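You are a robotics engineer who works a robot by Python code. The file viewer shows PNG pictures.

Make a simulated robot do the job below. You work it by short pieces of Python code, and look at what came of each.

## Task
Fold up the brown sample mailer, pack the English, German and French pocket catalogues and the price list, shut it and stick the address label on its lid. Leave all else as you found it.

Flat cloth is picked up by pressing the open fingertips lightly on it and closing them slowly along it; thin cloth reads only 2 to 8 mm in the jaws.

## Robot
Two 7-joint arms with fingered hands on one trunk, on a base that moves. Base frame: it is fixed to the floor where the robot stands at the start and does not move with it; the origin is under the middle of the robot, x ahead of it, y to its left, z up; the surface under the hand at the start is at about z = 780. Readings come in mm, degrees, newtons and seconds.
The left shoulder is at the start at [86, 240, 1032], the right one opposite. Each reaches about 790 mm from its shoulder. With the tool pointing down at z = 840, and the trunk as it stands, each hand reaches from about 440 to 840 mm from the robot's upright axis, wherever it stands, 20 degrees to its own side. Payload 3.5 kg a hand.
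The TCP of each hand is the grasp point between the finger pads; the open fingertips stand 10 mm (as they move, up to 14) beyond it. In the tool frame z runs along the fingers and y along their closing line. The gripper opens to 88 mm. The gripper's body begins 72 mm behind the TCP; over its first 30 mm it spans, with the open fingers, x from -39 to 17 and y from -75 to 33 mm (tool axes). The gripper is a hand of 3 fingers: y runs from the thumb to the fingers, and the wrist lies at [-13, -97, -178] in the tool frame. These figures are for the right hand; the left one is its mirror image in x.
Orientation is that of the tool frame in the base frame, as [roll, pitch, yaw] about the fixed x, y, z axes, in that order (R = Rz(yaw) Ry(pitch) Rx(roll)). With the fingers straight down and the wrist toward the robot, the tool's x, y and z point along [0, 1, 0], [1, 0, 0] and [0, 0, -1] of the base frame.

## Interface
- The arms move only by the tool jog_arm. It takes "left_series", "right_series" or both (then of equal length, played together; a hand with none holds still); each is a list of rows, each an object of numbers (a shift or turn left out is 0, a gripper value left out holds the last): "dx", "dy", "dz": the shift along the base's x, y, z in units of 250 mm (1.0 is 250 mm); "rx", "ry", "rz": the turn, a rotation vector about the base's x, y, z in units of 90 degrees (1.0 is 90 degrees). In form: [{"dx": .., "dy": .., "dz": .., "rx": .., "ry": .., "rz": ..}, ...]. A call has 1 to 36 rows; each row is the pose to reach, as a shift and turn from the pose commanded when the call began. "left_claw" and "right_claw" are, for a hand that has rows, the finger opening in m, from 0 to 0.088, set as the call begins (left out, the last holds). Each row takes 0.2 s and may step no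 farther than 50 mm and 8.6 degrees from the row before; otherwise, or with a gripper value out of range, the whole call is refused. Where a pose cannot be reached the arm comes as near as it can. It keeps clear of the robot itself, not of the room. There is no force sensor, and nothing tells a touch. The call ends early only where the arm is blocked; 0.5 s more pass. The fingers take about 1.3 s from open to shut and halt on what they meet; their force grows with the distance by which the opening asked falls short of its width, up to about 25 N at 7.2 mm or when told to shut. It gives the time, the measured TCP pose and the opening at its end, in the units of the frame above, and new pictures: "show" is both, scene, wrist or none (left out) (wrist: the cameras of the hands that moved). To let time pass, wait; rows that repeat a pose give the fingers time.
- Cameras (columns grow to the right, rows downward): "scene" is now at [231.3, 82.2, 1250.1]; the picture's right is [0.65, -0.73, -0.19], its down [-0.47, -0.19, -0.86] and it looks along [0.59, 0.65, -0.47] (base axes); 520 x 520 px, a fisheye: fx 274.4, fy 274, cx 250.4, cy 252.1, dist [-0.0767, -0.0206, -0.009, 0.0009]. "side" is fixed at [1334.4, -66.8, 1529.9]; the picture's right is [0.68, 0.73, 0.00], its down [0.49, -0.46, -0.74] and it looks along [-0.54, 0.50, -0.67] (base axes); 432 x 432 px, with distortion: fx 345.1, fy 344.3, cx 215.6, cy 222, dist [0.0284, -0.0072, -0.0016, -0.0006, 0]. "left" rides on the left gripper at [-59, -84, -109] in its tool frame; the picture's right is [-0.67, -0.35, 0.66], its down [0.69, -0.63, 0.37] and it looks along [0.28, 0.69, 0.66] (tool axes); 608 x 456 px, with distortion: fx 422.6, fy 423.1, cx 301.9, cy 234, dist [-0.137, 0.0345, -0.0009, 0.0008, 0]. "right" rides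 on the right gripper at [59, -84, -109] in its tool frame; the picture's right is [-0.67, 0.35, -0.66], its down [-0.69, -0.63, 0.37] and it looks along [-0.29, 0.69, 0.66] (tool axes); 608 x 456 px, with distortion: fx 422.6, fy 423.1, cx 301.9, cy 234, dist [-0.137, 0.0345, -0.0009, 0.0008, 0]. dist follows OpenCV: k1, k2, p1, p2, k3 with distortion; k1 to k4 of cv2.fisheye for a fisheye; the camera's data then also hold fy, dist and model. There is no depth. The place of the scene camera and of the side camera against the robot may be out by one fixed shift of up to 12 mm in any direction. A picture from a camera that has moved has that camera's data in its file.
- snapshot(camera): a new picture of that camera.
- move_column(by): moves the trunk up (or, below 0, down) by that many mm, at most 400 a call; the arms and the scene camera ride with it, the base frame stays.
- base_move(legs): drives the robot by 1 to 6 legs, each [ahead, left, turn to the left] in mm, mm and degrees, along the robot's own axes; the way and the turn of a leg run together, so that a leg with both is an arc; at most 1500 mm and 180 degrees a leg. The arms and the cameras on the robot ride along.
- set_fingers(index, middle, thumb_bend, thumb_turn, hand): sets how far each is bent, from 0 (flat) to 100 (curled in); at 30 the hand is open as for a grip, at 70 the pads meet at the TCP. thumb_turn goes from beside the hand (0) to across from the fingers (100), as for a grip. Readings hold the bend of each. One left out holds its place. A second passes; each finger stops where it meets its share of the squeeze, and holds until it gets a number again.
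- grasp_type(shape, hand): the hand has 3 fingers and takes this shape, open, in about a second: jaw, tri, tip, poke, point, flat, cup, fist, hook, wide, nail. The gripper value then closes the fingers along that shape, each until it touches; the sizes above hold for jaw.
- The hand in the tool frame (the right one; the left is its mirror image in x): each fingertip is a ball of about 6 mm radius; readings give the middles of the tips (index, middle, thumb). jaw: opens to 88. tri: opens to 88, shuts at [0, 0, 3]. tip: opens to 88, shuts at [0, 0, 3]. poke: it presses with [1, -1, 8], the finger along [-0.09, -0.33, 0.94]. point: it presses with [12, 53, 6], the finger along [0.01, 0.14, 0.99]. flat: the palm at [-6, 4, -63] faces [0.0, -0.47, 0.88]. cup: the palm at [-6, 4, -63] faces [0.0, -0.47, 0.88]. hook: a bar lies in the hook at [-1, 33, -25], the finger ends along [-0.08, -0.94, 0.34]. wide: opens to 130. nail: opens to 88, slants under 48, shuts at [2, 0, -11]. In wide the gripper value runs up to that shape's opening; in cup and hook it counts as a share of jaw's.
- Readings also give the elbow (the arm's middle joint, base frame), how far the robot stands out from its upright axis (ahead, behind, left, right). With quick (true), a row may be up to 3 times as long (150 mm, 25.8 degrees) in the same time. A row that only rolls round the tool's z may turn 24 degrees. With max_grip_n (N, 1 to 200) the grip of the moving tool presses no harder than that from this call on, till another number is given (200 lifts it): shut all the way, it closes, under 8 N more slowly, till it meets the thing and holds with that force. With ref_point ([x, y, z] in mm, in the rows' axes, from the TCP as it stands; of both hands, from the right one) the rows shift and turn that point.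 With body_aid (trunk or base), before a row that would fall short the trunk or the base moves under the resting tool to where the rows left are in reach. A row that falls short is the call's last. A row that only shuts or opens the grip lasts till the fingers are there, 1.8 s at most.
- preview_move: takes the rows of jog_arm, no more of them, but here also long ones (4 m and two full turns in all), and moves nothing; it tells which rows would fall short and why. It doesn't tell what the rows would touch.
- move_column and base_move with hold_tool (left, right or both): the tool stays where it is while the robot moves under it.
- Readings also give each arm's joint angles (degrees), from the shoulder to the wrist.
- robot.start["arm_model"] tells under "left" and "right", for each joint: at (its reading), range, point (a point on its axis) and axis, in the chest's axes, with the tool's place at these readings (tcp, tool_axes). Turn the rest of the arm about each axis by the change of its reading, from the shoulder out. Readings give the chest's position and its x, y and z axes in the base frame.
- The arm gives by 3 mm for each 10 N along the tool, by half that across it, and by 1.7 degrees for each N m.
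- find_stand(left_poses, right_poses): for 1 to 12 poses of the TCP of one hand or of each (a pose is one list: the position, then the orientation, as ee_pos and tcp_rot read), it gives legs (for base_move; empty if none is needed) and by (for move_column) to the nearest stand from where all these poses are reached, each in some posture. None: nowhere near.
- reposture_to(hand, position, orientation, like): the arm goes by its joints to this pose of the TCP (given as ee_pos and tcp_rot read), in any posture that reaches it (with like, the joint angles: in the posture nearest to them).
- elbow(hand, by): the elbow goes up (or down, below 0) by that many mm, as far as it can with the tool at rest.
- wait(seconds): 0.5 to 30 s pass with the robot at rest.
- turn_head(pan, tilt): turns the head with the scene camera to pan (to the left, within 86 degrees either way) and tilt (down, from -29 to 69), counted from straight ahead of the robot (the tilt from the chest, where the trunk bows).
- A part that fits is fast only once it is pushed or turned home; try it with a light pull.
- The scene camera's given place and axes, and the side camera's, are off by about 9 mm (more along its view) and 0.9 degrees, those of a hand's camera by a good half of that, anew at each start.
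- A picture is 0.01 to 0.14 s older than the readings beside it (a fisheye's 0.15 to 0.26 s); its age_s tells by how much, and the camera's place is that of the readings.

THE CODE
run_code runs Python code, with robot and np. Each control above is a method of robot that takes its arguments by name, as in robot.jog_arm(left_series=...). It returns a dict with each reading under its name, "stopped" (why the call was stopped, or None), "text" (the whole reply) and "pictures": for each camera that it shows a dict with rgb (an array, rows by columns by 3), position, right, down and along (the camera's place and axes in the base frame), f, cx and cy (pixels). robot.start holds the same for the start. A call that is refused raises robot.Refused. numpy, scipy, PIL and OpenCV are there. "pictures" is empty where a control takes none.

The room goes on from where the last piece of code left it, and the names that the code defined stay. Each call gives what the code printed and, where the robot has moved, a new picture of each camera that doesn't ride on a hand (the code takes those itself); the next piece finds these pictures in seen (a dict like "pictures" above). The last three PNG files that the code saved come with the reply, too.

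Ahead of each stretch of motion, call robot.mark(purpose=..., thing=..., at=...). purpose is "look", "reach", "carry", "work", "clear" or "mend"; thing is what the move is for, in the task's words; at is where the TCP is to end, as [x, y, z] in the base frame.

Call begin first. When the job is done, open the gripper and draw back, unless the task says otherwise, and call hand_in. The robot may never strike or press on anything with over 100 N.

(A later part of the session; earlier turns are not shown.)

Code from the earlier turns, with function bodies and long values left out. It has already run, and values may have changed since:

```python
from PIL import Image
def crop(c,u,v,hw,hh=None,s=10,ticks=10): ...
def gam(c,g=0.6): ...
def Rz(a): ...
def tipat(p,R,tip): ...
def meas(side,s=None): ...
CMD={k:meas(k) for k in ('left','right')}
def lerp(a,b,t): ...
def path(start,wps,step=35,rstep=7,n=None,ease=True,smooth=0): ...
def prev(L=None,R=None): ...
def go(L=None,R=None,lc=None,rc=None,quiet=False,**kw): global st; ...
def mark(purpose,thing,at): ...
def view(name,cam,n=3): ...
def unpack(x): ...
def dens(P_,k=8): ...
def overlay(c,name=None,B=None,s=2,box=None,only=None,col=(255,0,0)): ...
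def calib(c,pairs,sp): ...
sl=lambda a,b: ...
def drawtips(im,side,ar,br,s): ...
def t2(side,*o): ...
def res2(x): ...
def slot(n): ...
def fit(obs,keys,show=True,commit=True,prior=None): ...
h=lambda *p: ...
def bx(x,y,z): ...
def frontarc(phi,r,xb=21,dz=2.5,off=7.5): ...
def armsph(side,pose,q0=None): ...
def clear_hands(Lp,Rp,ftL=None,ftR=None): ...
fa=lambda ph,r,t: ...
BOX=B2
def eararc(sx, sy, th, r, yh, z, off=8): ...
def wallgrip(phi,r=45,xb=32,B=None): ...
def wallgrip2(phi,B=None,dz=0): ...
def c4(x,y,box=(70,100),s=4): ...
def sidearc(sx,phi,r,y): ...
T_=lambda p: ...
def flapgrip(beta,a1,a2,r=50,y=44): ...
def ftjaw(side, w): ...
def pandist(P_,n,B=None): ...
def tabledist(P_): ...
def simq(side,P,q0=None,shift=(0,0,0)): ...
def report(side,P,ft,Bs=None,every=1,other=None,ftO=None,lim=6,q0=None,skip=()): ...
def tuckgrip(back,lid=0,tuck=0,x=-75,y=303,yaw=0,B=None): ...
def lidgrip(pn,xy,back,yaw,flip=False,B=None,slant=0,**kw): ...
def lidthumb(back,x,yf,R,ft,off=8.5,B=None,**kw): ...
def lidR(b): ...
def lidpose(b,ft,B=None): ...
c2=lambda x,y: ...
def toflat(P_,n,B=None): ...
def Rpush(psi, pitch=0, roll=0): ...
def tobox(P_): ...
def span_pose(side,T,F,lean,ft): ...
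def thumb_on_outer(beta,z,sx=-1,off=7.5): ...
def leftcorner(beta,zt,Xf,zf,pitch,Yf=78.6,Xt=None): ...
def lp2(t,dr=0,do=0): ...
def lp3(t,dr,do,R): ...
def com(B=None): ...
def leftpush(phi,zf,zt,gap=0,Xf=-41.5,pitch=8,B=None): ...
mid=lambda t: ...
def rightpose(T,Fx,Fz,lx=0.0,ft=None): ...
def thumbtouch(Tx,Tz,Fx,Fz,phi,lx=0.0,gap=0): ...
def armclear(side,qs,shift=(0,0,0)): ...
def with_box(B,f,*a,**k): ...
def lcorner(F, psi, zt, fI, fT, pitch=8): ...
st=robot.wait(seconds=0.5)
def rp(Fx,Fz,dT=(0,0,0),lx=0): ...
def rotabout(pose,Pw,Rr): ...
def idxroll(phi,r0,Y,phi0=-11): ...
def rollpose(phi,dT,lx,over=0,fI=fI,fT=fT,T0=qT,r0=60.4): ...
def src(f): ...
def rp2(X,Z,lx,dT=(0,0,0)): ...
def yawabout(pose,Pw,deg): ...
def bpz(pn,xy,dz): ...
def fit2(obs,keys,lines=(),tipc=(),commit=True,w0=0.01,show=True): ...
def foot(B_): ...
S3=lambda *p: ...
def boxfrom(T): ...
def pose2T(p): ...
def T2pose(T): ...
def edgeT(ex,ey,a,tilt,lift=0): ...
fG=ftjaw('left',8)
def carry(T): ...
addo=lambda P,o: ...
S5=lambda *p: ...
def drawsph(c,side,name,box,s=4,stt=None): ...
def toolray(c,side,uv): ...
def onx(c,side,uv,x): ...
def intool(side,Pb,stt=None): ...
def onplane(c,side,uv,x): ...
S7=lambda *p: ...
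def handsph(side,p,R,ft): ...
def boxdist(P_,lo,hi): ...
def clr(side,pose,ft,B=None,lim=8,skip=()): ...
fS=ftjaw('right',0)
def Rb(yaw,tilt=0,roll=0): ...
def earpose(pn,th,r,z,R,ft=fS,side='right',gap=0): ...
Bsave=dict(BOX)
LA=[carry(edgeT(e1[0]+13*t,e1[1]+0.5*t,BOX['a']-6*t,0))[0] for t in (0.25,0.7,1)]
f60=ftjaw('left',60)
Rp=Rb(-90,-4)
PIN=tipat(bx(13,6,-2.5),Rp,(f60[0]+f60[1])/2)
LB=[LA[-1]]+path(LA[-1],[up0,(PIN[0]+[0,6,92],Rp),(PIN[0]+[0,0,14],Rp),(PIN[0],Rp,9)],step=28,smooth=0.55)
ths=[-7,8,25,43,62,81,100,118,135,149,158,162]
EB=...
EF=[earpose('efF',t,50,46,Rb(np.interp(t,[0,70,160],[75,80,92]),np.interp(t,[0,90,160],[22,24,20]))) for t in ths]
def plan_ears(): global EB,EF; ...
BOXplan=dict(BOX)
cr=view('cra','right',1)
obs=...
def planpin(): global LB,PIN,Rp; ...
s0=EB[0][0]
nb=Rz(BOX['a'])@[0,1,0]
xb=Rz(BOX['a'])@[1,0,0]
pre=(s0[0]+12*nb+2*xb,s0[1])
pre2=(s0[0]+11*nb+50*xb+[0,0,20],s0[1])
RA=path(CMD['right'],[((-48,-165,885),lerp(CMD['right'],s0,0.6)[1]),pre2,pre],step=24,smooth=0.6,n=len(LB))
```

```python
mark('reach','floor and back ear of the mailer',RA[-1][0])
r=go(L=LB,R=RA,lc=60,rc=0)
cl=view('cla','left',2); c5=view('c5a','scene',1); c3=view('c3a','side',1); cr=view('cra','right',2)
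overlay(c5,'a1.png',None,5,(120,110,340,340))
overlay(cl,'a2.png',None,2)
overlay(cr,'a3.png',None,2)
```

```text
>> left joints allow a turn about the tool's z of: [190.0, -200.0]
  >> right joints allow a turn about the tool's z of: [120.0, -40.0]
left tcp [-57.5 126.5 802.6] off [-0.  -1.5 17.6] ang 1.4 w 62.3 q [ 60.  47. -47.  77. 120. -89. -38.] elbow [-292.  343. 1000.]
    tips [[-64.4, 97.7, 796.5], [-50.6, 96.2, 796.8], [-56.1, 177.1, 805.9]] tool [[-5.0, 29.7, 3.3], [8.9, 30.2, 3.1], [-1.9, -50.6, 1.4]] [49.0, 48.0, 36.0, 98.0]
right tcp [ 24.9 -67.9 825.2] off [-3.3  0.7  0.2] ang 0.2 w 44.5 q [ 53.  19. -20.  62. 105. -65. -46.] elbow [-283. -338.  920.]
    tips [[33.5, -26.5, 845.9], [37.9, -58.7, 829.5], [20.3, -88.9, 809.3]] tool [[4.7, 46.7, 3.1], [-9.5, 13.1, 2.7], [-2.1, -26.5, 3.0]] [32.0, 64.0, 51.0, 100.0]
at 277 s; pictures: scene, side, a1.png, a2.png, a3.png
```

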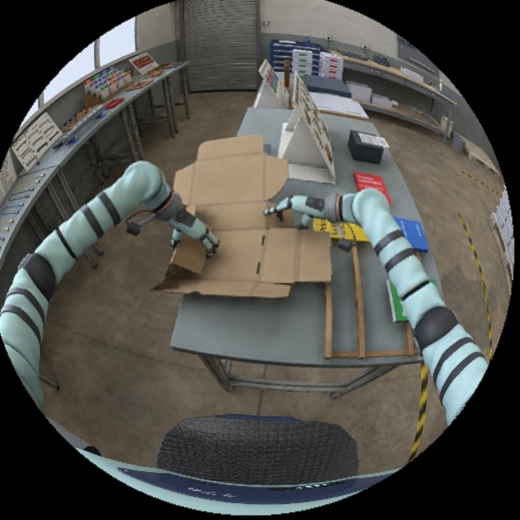

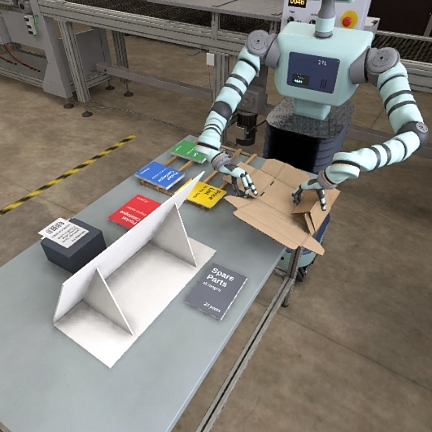

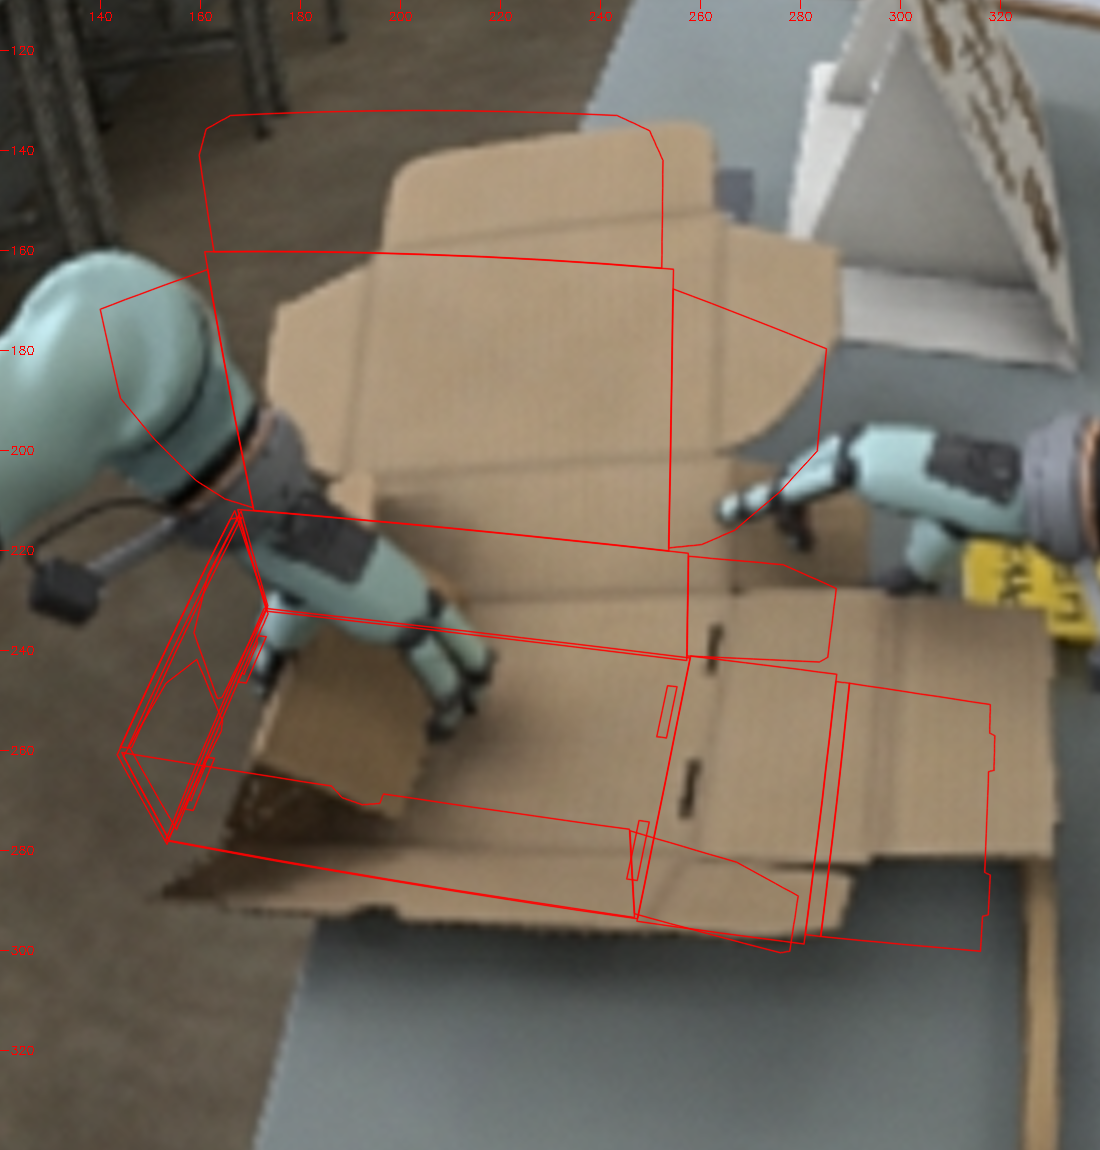

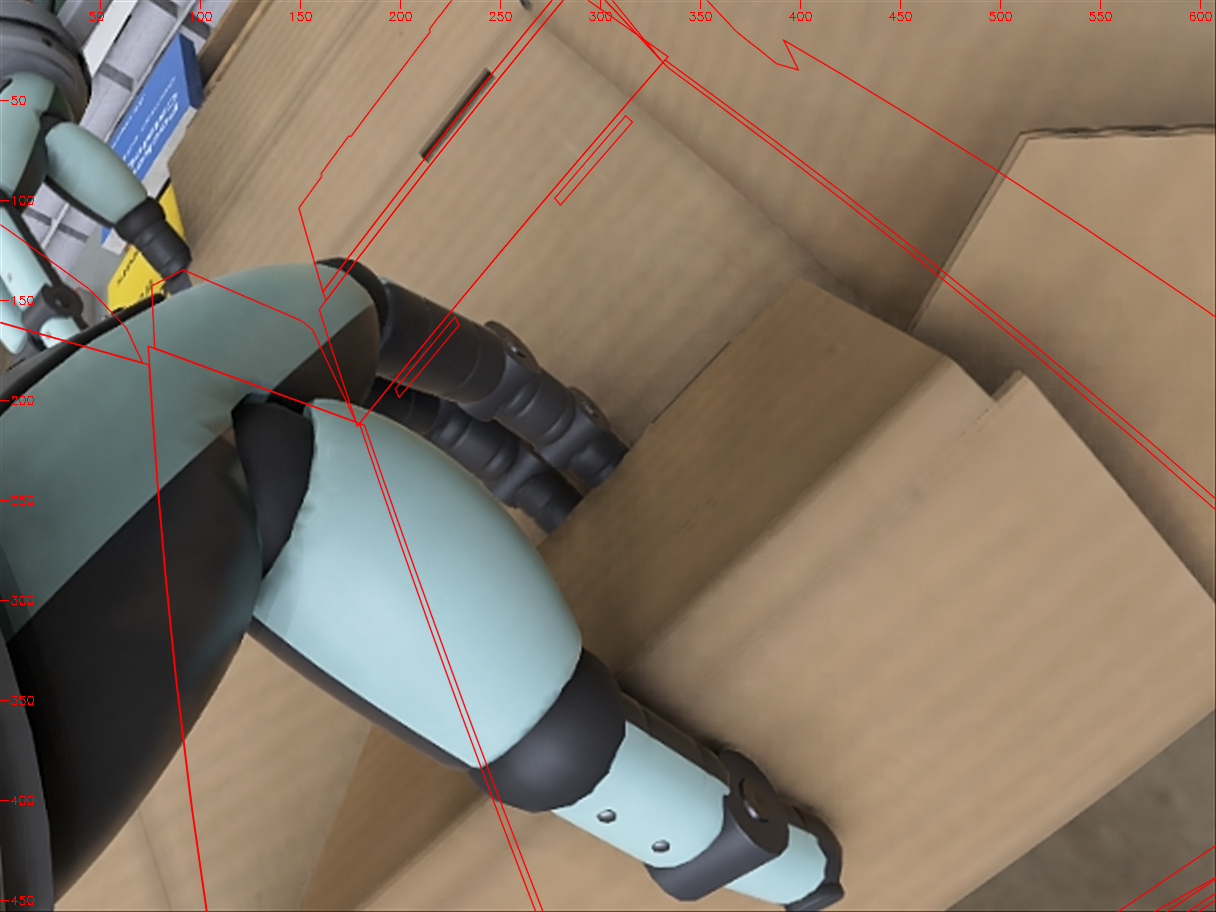

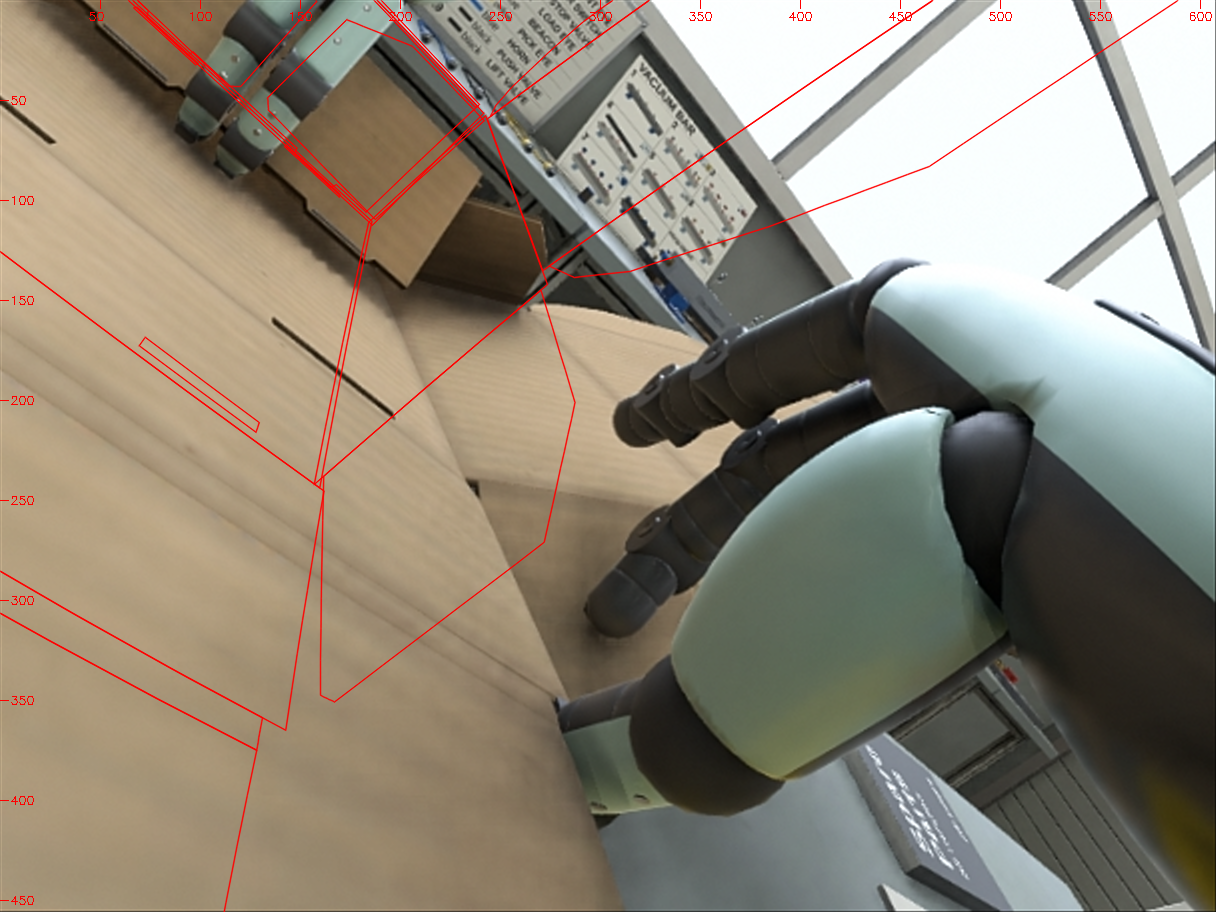

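```python
c5=view('c5a','scene',3); c3=view('c3a','side',3)
Image.fromarray(crop(c5,235,222,115,100,5,ticks=20)).save('a1.png')
Image.fromarray(crop(c3,265,200,90,70,6,ticks=20)).save('a2.png')
Image.fromarray(crop(gam(cl,0.8),304,228,304,228,2,ticks=50)).save('a3.png')
print(r['text'][:200])
```

```text
t: 276.8
left_ee_pos: [902.2, 776.0, 802.6]
left_tcp_rot: [-174.7, -0.4, -76.8]
left_gripper_width: 62.3
left_shape: jaw
left_bend: [49.0, 48.0, 36.0, 98.0]
left_fingertips: [[-5.0, 29.7, 3.3], [8.9,
at 277 s; pictures: a1.png, a2.png, a3.png
```

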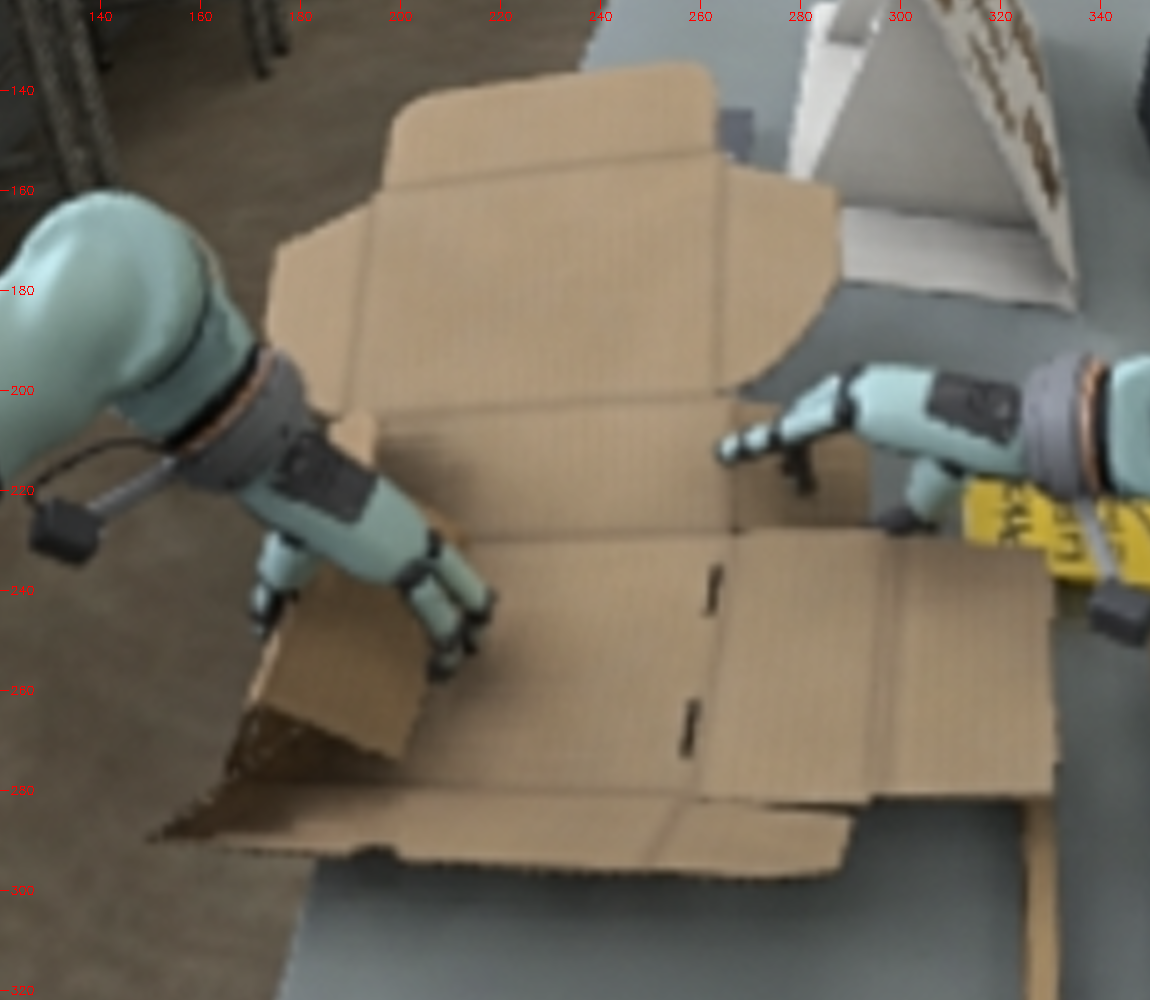

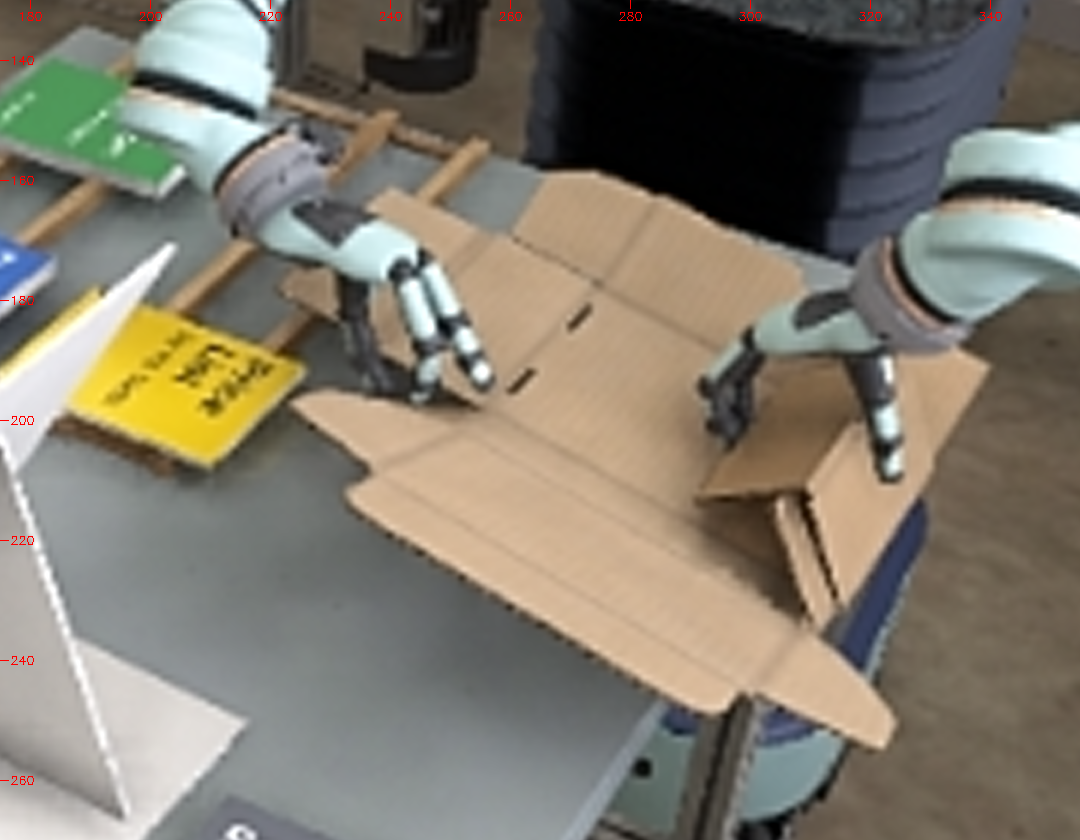

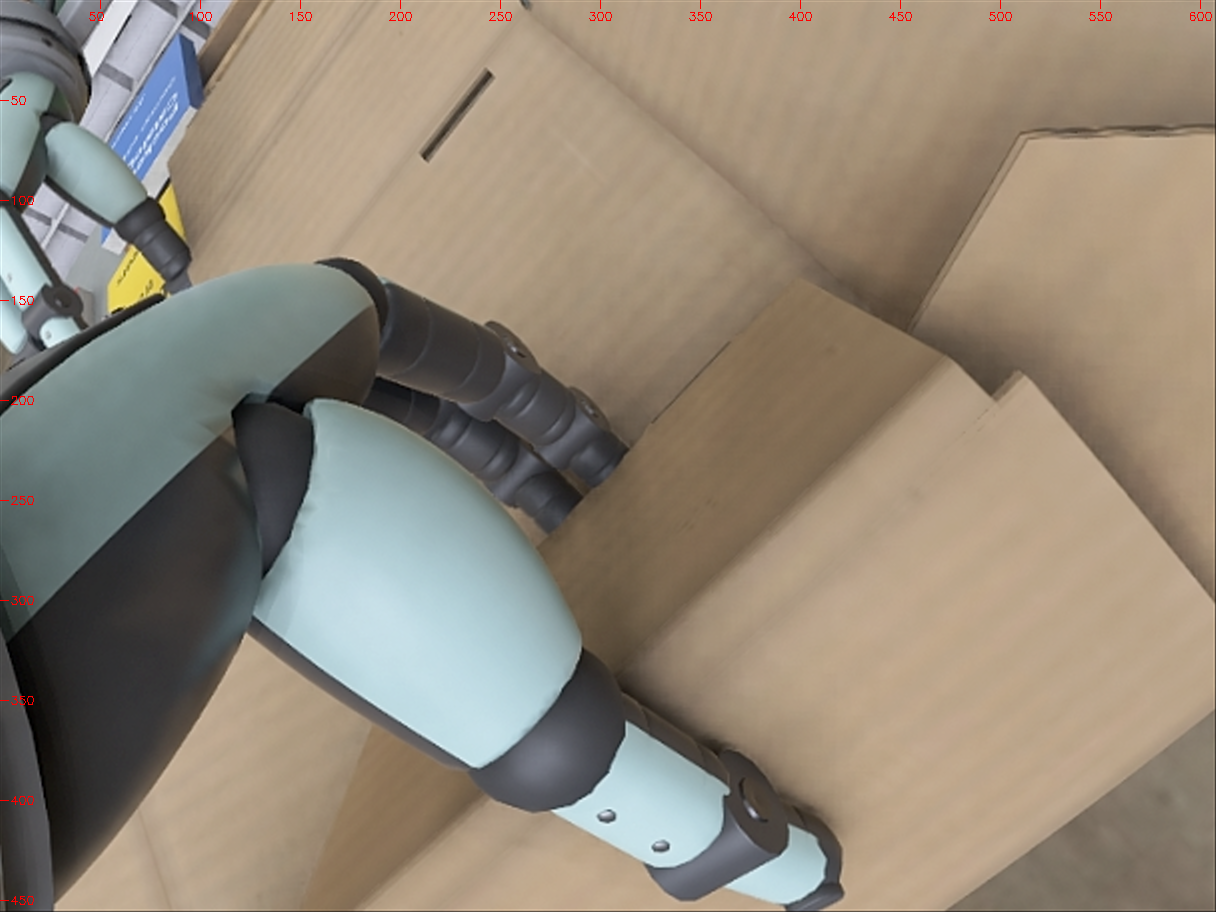

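```python
Sa=lambda u,v:(120+u/5,122+v/5); Sb=lambda u,v:(175+u/6,130+v/6)
BOX.update(x=-40,y=80,a=-87,pitch=-10,dz=10,roll=0,front=40,back=30,lid=0,outN=125,spN=40,inN=70,efN=95,ebN=85,efF=0,ebF=-10,outF=0)
obs=[(c5,('base',(104.3,53),0),Sa(718,565)),(c5,('base',(104.3,23),0),Sa(711,612)),(c5,('base',(104.3,-23),0),Sa(693,701)),(c5,('base',(104.3,-53),0),Sa(687,756)),
(c5,('inF',(254.2,66),0),Sa(1047,550)),(c5,('inF',(254.2,-66),0),Sa(1054,793)),(c5,('outF',(179.7,-72.5),0),Sa(868,803)),(c5,('front',(108.2,-140.5),0),Sa(643,868)),(c5,('front',(-108.2,-140.5),0),Sa(150,838)),
(c5,('efF',(174.7,-124),0),Sa(840,866)),(c5,('lid',(99.5,280.8),0),Sa(727,152)),(c5,('lid',(-99.5,280.8),0),Sa(372,192)),(c5,('lid',(99.5,141.3),0),Sa(718,395)),(c5,('lid',(-99.5,141.3),0),Sa(345,417)),
(c5,('dF',(160,252),0),Sa(838,187)),(c5,('dN',(-160,252),0),Sa(278,248)),(c5,('inN',(-254.2,-66),-2),Sa(400,759)),(c5,('ebF',(174.7,78),0),Sa(868,525)),
(c3,('base',(104.3,-53),0),Sb(590,305)),(c3,('base',(104.3,53),0),Sb(511,393)),(c3,('inF',(254.2,-66),0),Sb(383,189)),(c3,('inF',(254.2,66),0),Sb(280,289)),(c3,('dF',(160,252),0),Sb(291,402)),(c3,('dN',(-160,252),0),Sb(886,747)),
(c3,('front',(-108.2,-140.5),0),Sb(989,368)),(c3,('inN',(-254.2,66),-2),Sb(697,497)),(c3,('outN',(-179.7,72.5),-1),Sb(808,490)),(c3,('ebN',(-174.7,78),-1),Sb(778,500)),
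(cl,('base',(104.3,-53),0),h(490,72)),(cl,('base',(104.3,-23),0),h(425,159)),(cl,('inN',(-254.2,-66),-2),h(800,279)),(cl,('spN',(-186.2,-68),-2),h(948,355)),(cl,('outN',(-179.7,-72.5),-1),h(1021,372)),(cl,('efN',(-174.7,-124),-2),h(1027,137)),
(cr,('base',(104.3,23),0),h(274,320)),(cr,('base',(104.3,53),0),h(394,417)),(cr,('base',(104.3,-23),0),h(54,142)),(cr,('inN',(-254.2,66),-2),h(406,286)),(cr,('spN',(-186.2,68),-2),h(481,178))]
KA=['x','y','a','pitch','roll','dz','front','back','lid','outN','spN','inN','efN','ebN','efF','ebF','outF']
fit2(obs,KA)
overlay(c5,'a1.png',None,5,(120,122,350,322)); overlay(c3,'a2.png',None,6,(175,130,355,270)); overlay(cl,'a3.png',None,2)
for s_ in ('left','right'): print(s_,clr(s_,meas(s_),st[s_+'_fingertips'],None,6))
```

```text
{'x': -51.2, 'y': 82.4, 'a': -93.6, 'pitch': -11.1, 'roll': 0.1, 'dz': 10.4, 'front': 37.2, 'back': 30.9, 'lid': -3.6, 'outN': 124.8, 'spN': 30.0, 'inN': 71.6, 'efN': 146.5, 'ebN': 144.7, 'efF': -5.1, 'ebF': -17.2, 'outF': -2.1} resid [[-0.0, -0.1], [-0.4, 0.7], [0.3, -0.3], [-0.6, 0.5], [-0.1, -0.5], [-0.5, 0.7], [-0.7, 0.5], [0.0, -1.0], [-0.5, -1.3], [-1.1, -0.1], [-0.8, -0.5], [0.7, -0.4], [-0.5, -0.3], [-0.4, 0.2], [0.4, 0.3], [-0.4, -0.0], [-0.1, 0.9], [0.9, 0.7], [0.2, 0.0], [-0.5, 0.5], [1.0, -0.4], [-0.9, -0.1], [-0.6, -0.5], [-0.9, 0.1], [0.1, -0.6], [-0.8, 0.9], [-0.1, 1.9], [-0.2, -0.4], [1.8, -1.8], [0.4, -2.3], [1.3, -2.2], [-0.2, 1.2], [0.6, -0.9], [0.4, 0.0], [0.6, 1.0], [1.1, 0.8], [1.6, 1.6], [0.5, 3.2], [1.6, -2.1]] []
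left ['base:i_tip:0', 'outN:t_tip:-5', 'spN:t2:-3', 'inN:i_tip:-1']
right ['ebF:t_tip:-5', 'outF:t3:-3', 'spF:t3:1', 'inF:t3:3']
at 277 s; pictures: a1.png, a2.png, a3.png
```

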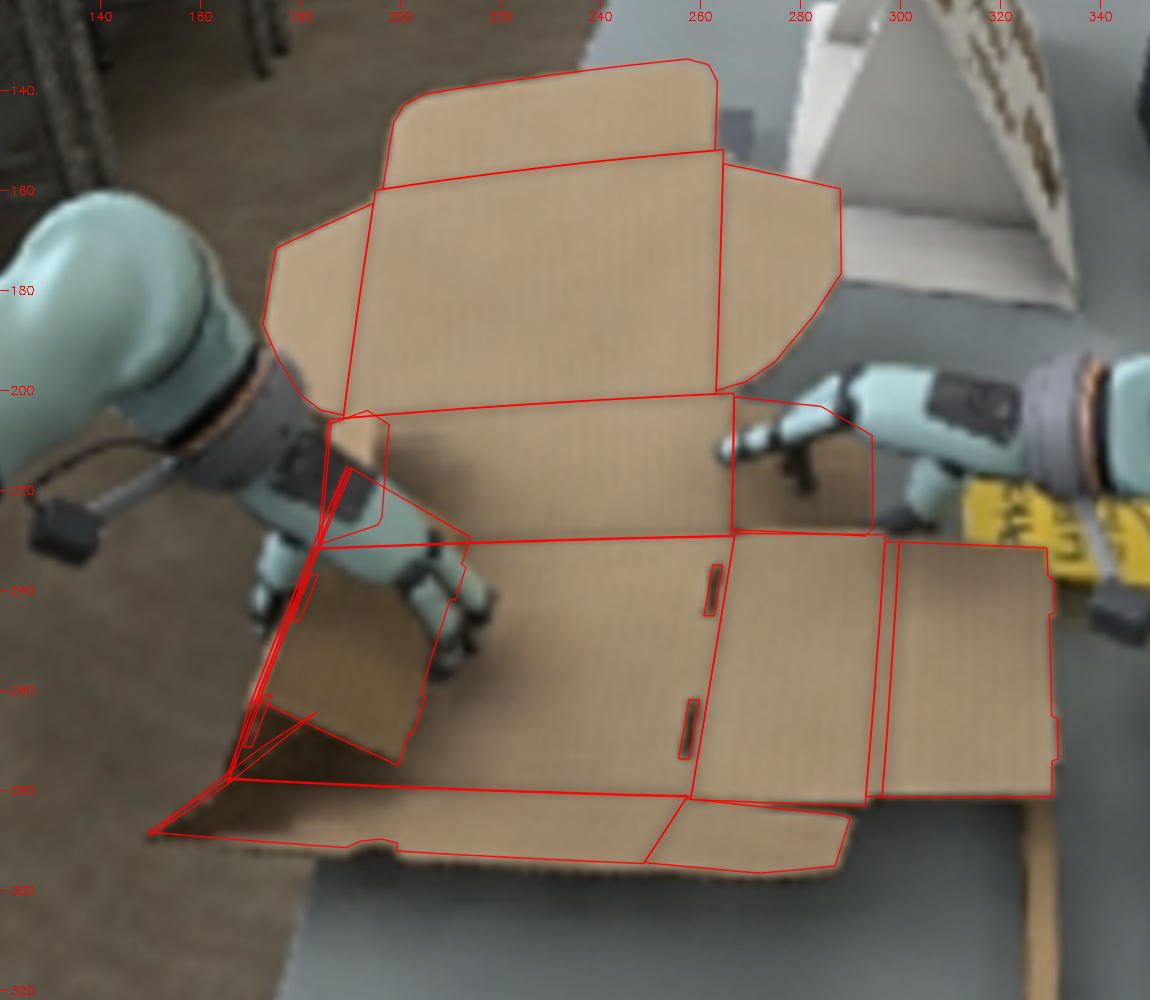

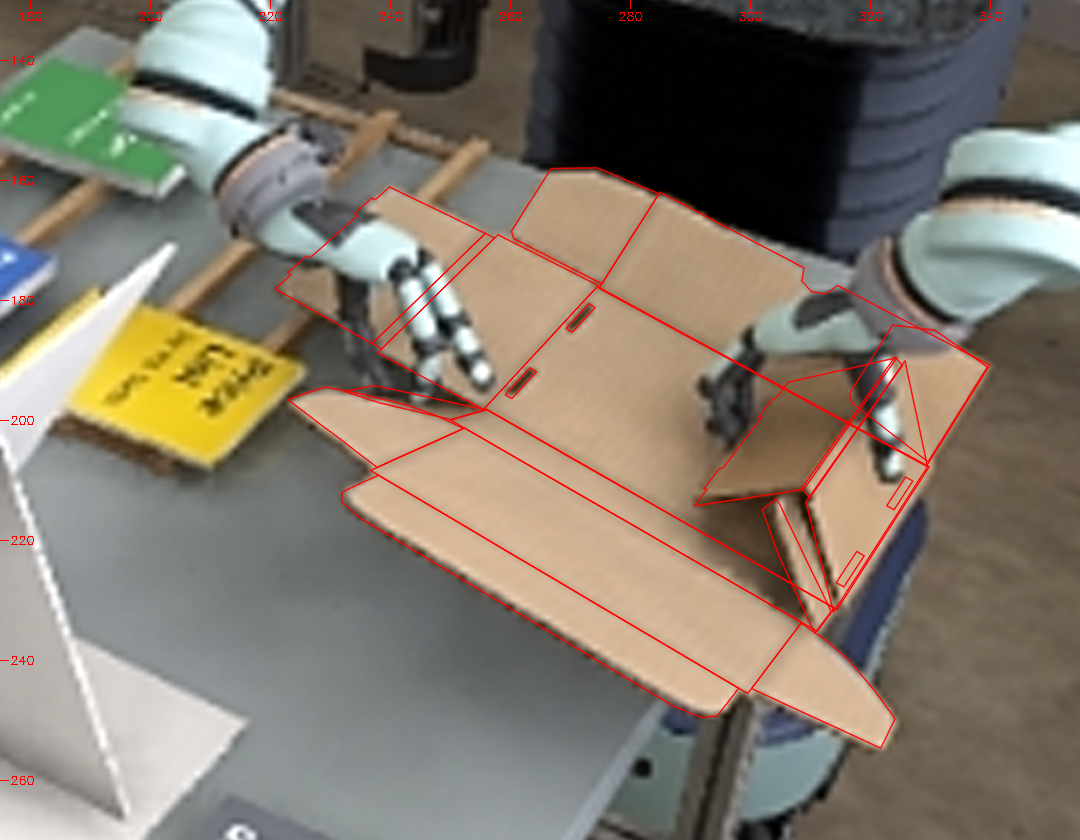

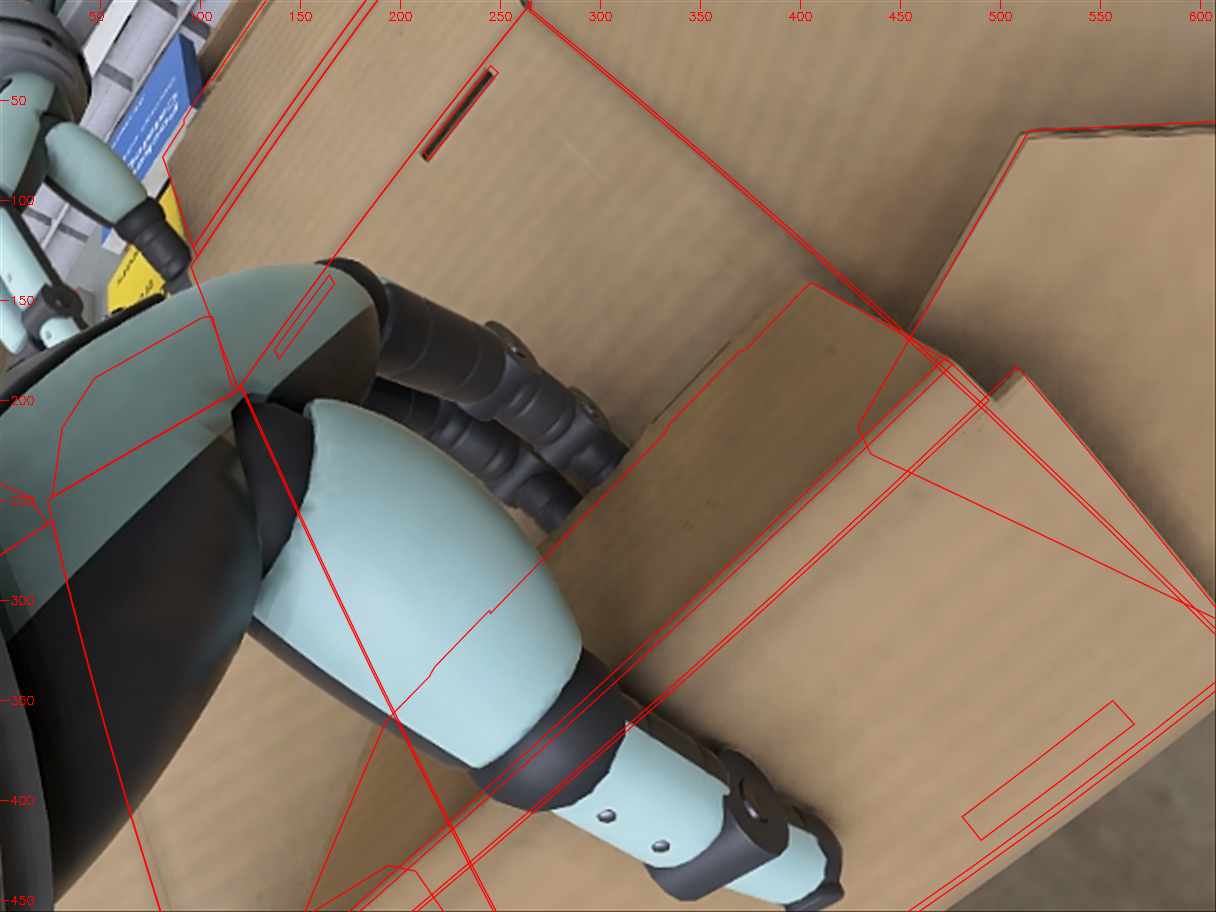

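```python
fR60=ftjaw('right',60)
pR,RR_=CMD['right']
RM=[(pR+np.array(d),RR_) for d in ([0,0,0],[2,-1,0],[7,-2,1],[13,-2,3],[16,-2,4])]
for p in RM: print(clr('right',p,fR60,dict(BOX,ebF=-8),8),(p[0]+p[1]@fR60[2]).round())
LM=[(CMD['left'][0]+[0,0,z],CMD['left'][1]) for z in (2,5,8,9,9)]
mark('mend','mailer that sprang open',RM[-1][0])
r=go(L=LM,R=RM,rc=60)
cl=view('cla','left',2); c5=view('c5a','scene',2); c3=view('c3a','side',2); cr=view('cra','right',2)
overlay(c5,'a1.png',None,5,(120,122,350,322)); overlay(cl,'a2.png',None,2); overlay(cr,'a3.png',None,2)
```

```text
['ebF:m_tip:-1', 'outF:t3:1', 'spF:t3:2', 'inF:t2:2'] [ 19. -98. 805.]
['ebF:m_tip:-2', 'outF:t3:3', 'spF:t3:4', 'inF:t2:3'] [ 21. -99. 805.]
['ebF:m_tip:-4', 'outF:t3:7', 'inF:t2:8'] [  26. -100.  806.]
['ebF:m_tip:-5'] [  32. -100.  808.]
['ebF:m_tip:-6'] [  35. -100.  809.]
  >> left joints allow a turn about the tool's z of: [200.0, -190.0]
  >> right joints allow a turn about the tool's z of: [180.0, -30.0]
left tcp [-56.2 129.6 802.5] off [1.3 1.6 8.5] ang 1.0 w 63.1 q [ 60.  47. -46.  77. 120. -89. -38.] elbow [-293.  343. 1002.]
    tips [[-63.4, 98.6, 796.4], [-49.6, 97.0, 796.3], [-54.6, 180.1, 805.5]] tool [[-5.1, 31.8, 3.3], [8.8, 32.5, 3.4], [-1.9, -50.6, 1.4]] [47.0, 46.0, 36.0, 97.0]
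right tcp [ 43.7 -69.7 829.7] off [-0.5  0.9  0.7] ang 0.1 w 62.6 q [ 57.  18. -19.  57. 107. -67. -48.] elbow [-276. -330.  935.]
    tips [[48.7, -35.8, 844.4], [62.6, -41.3, 844.5], [33.4, -98.3, 808.7]] tool [[5.8, 36.6, 4.2], [-9.1, 35.9, 3.6], [0.9, -36.8, 3.0]] [42.0, 43.0, 41.0, 99.0]
at 279 s; pictures: scene, side, a1.png, a2.png, a3.png
```

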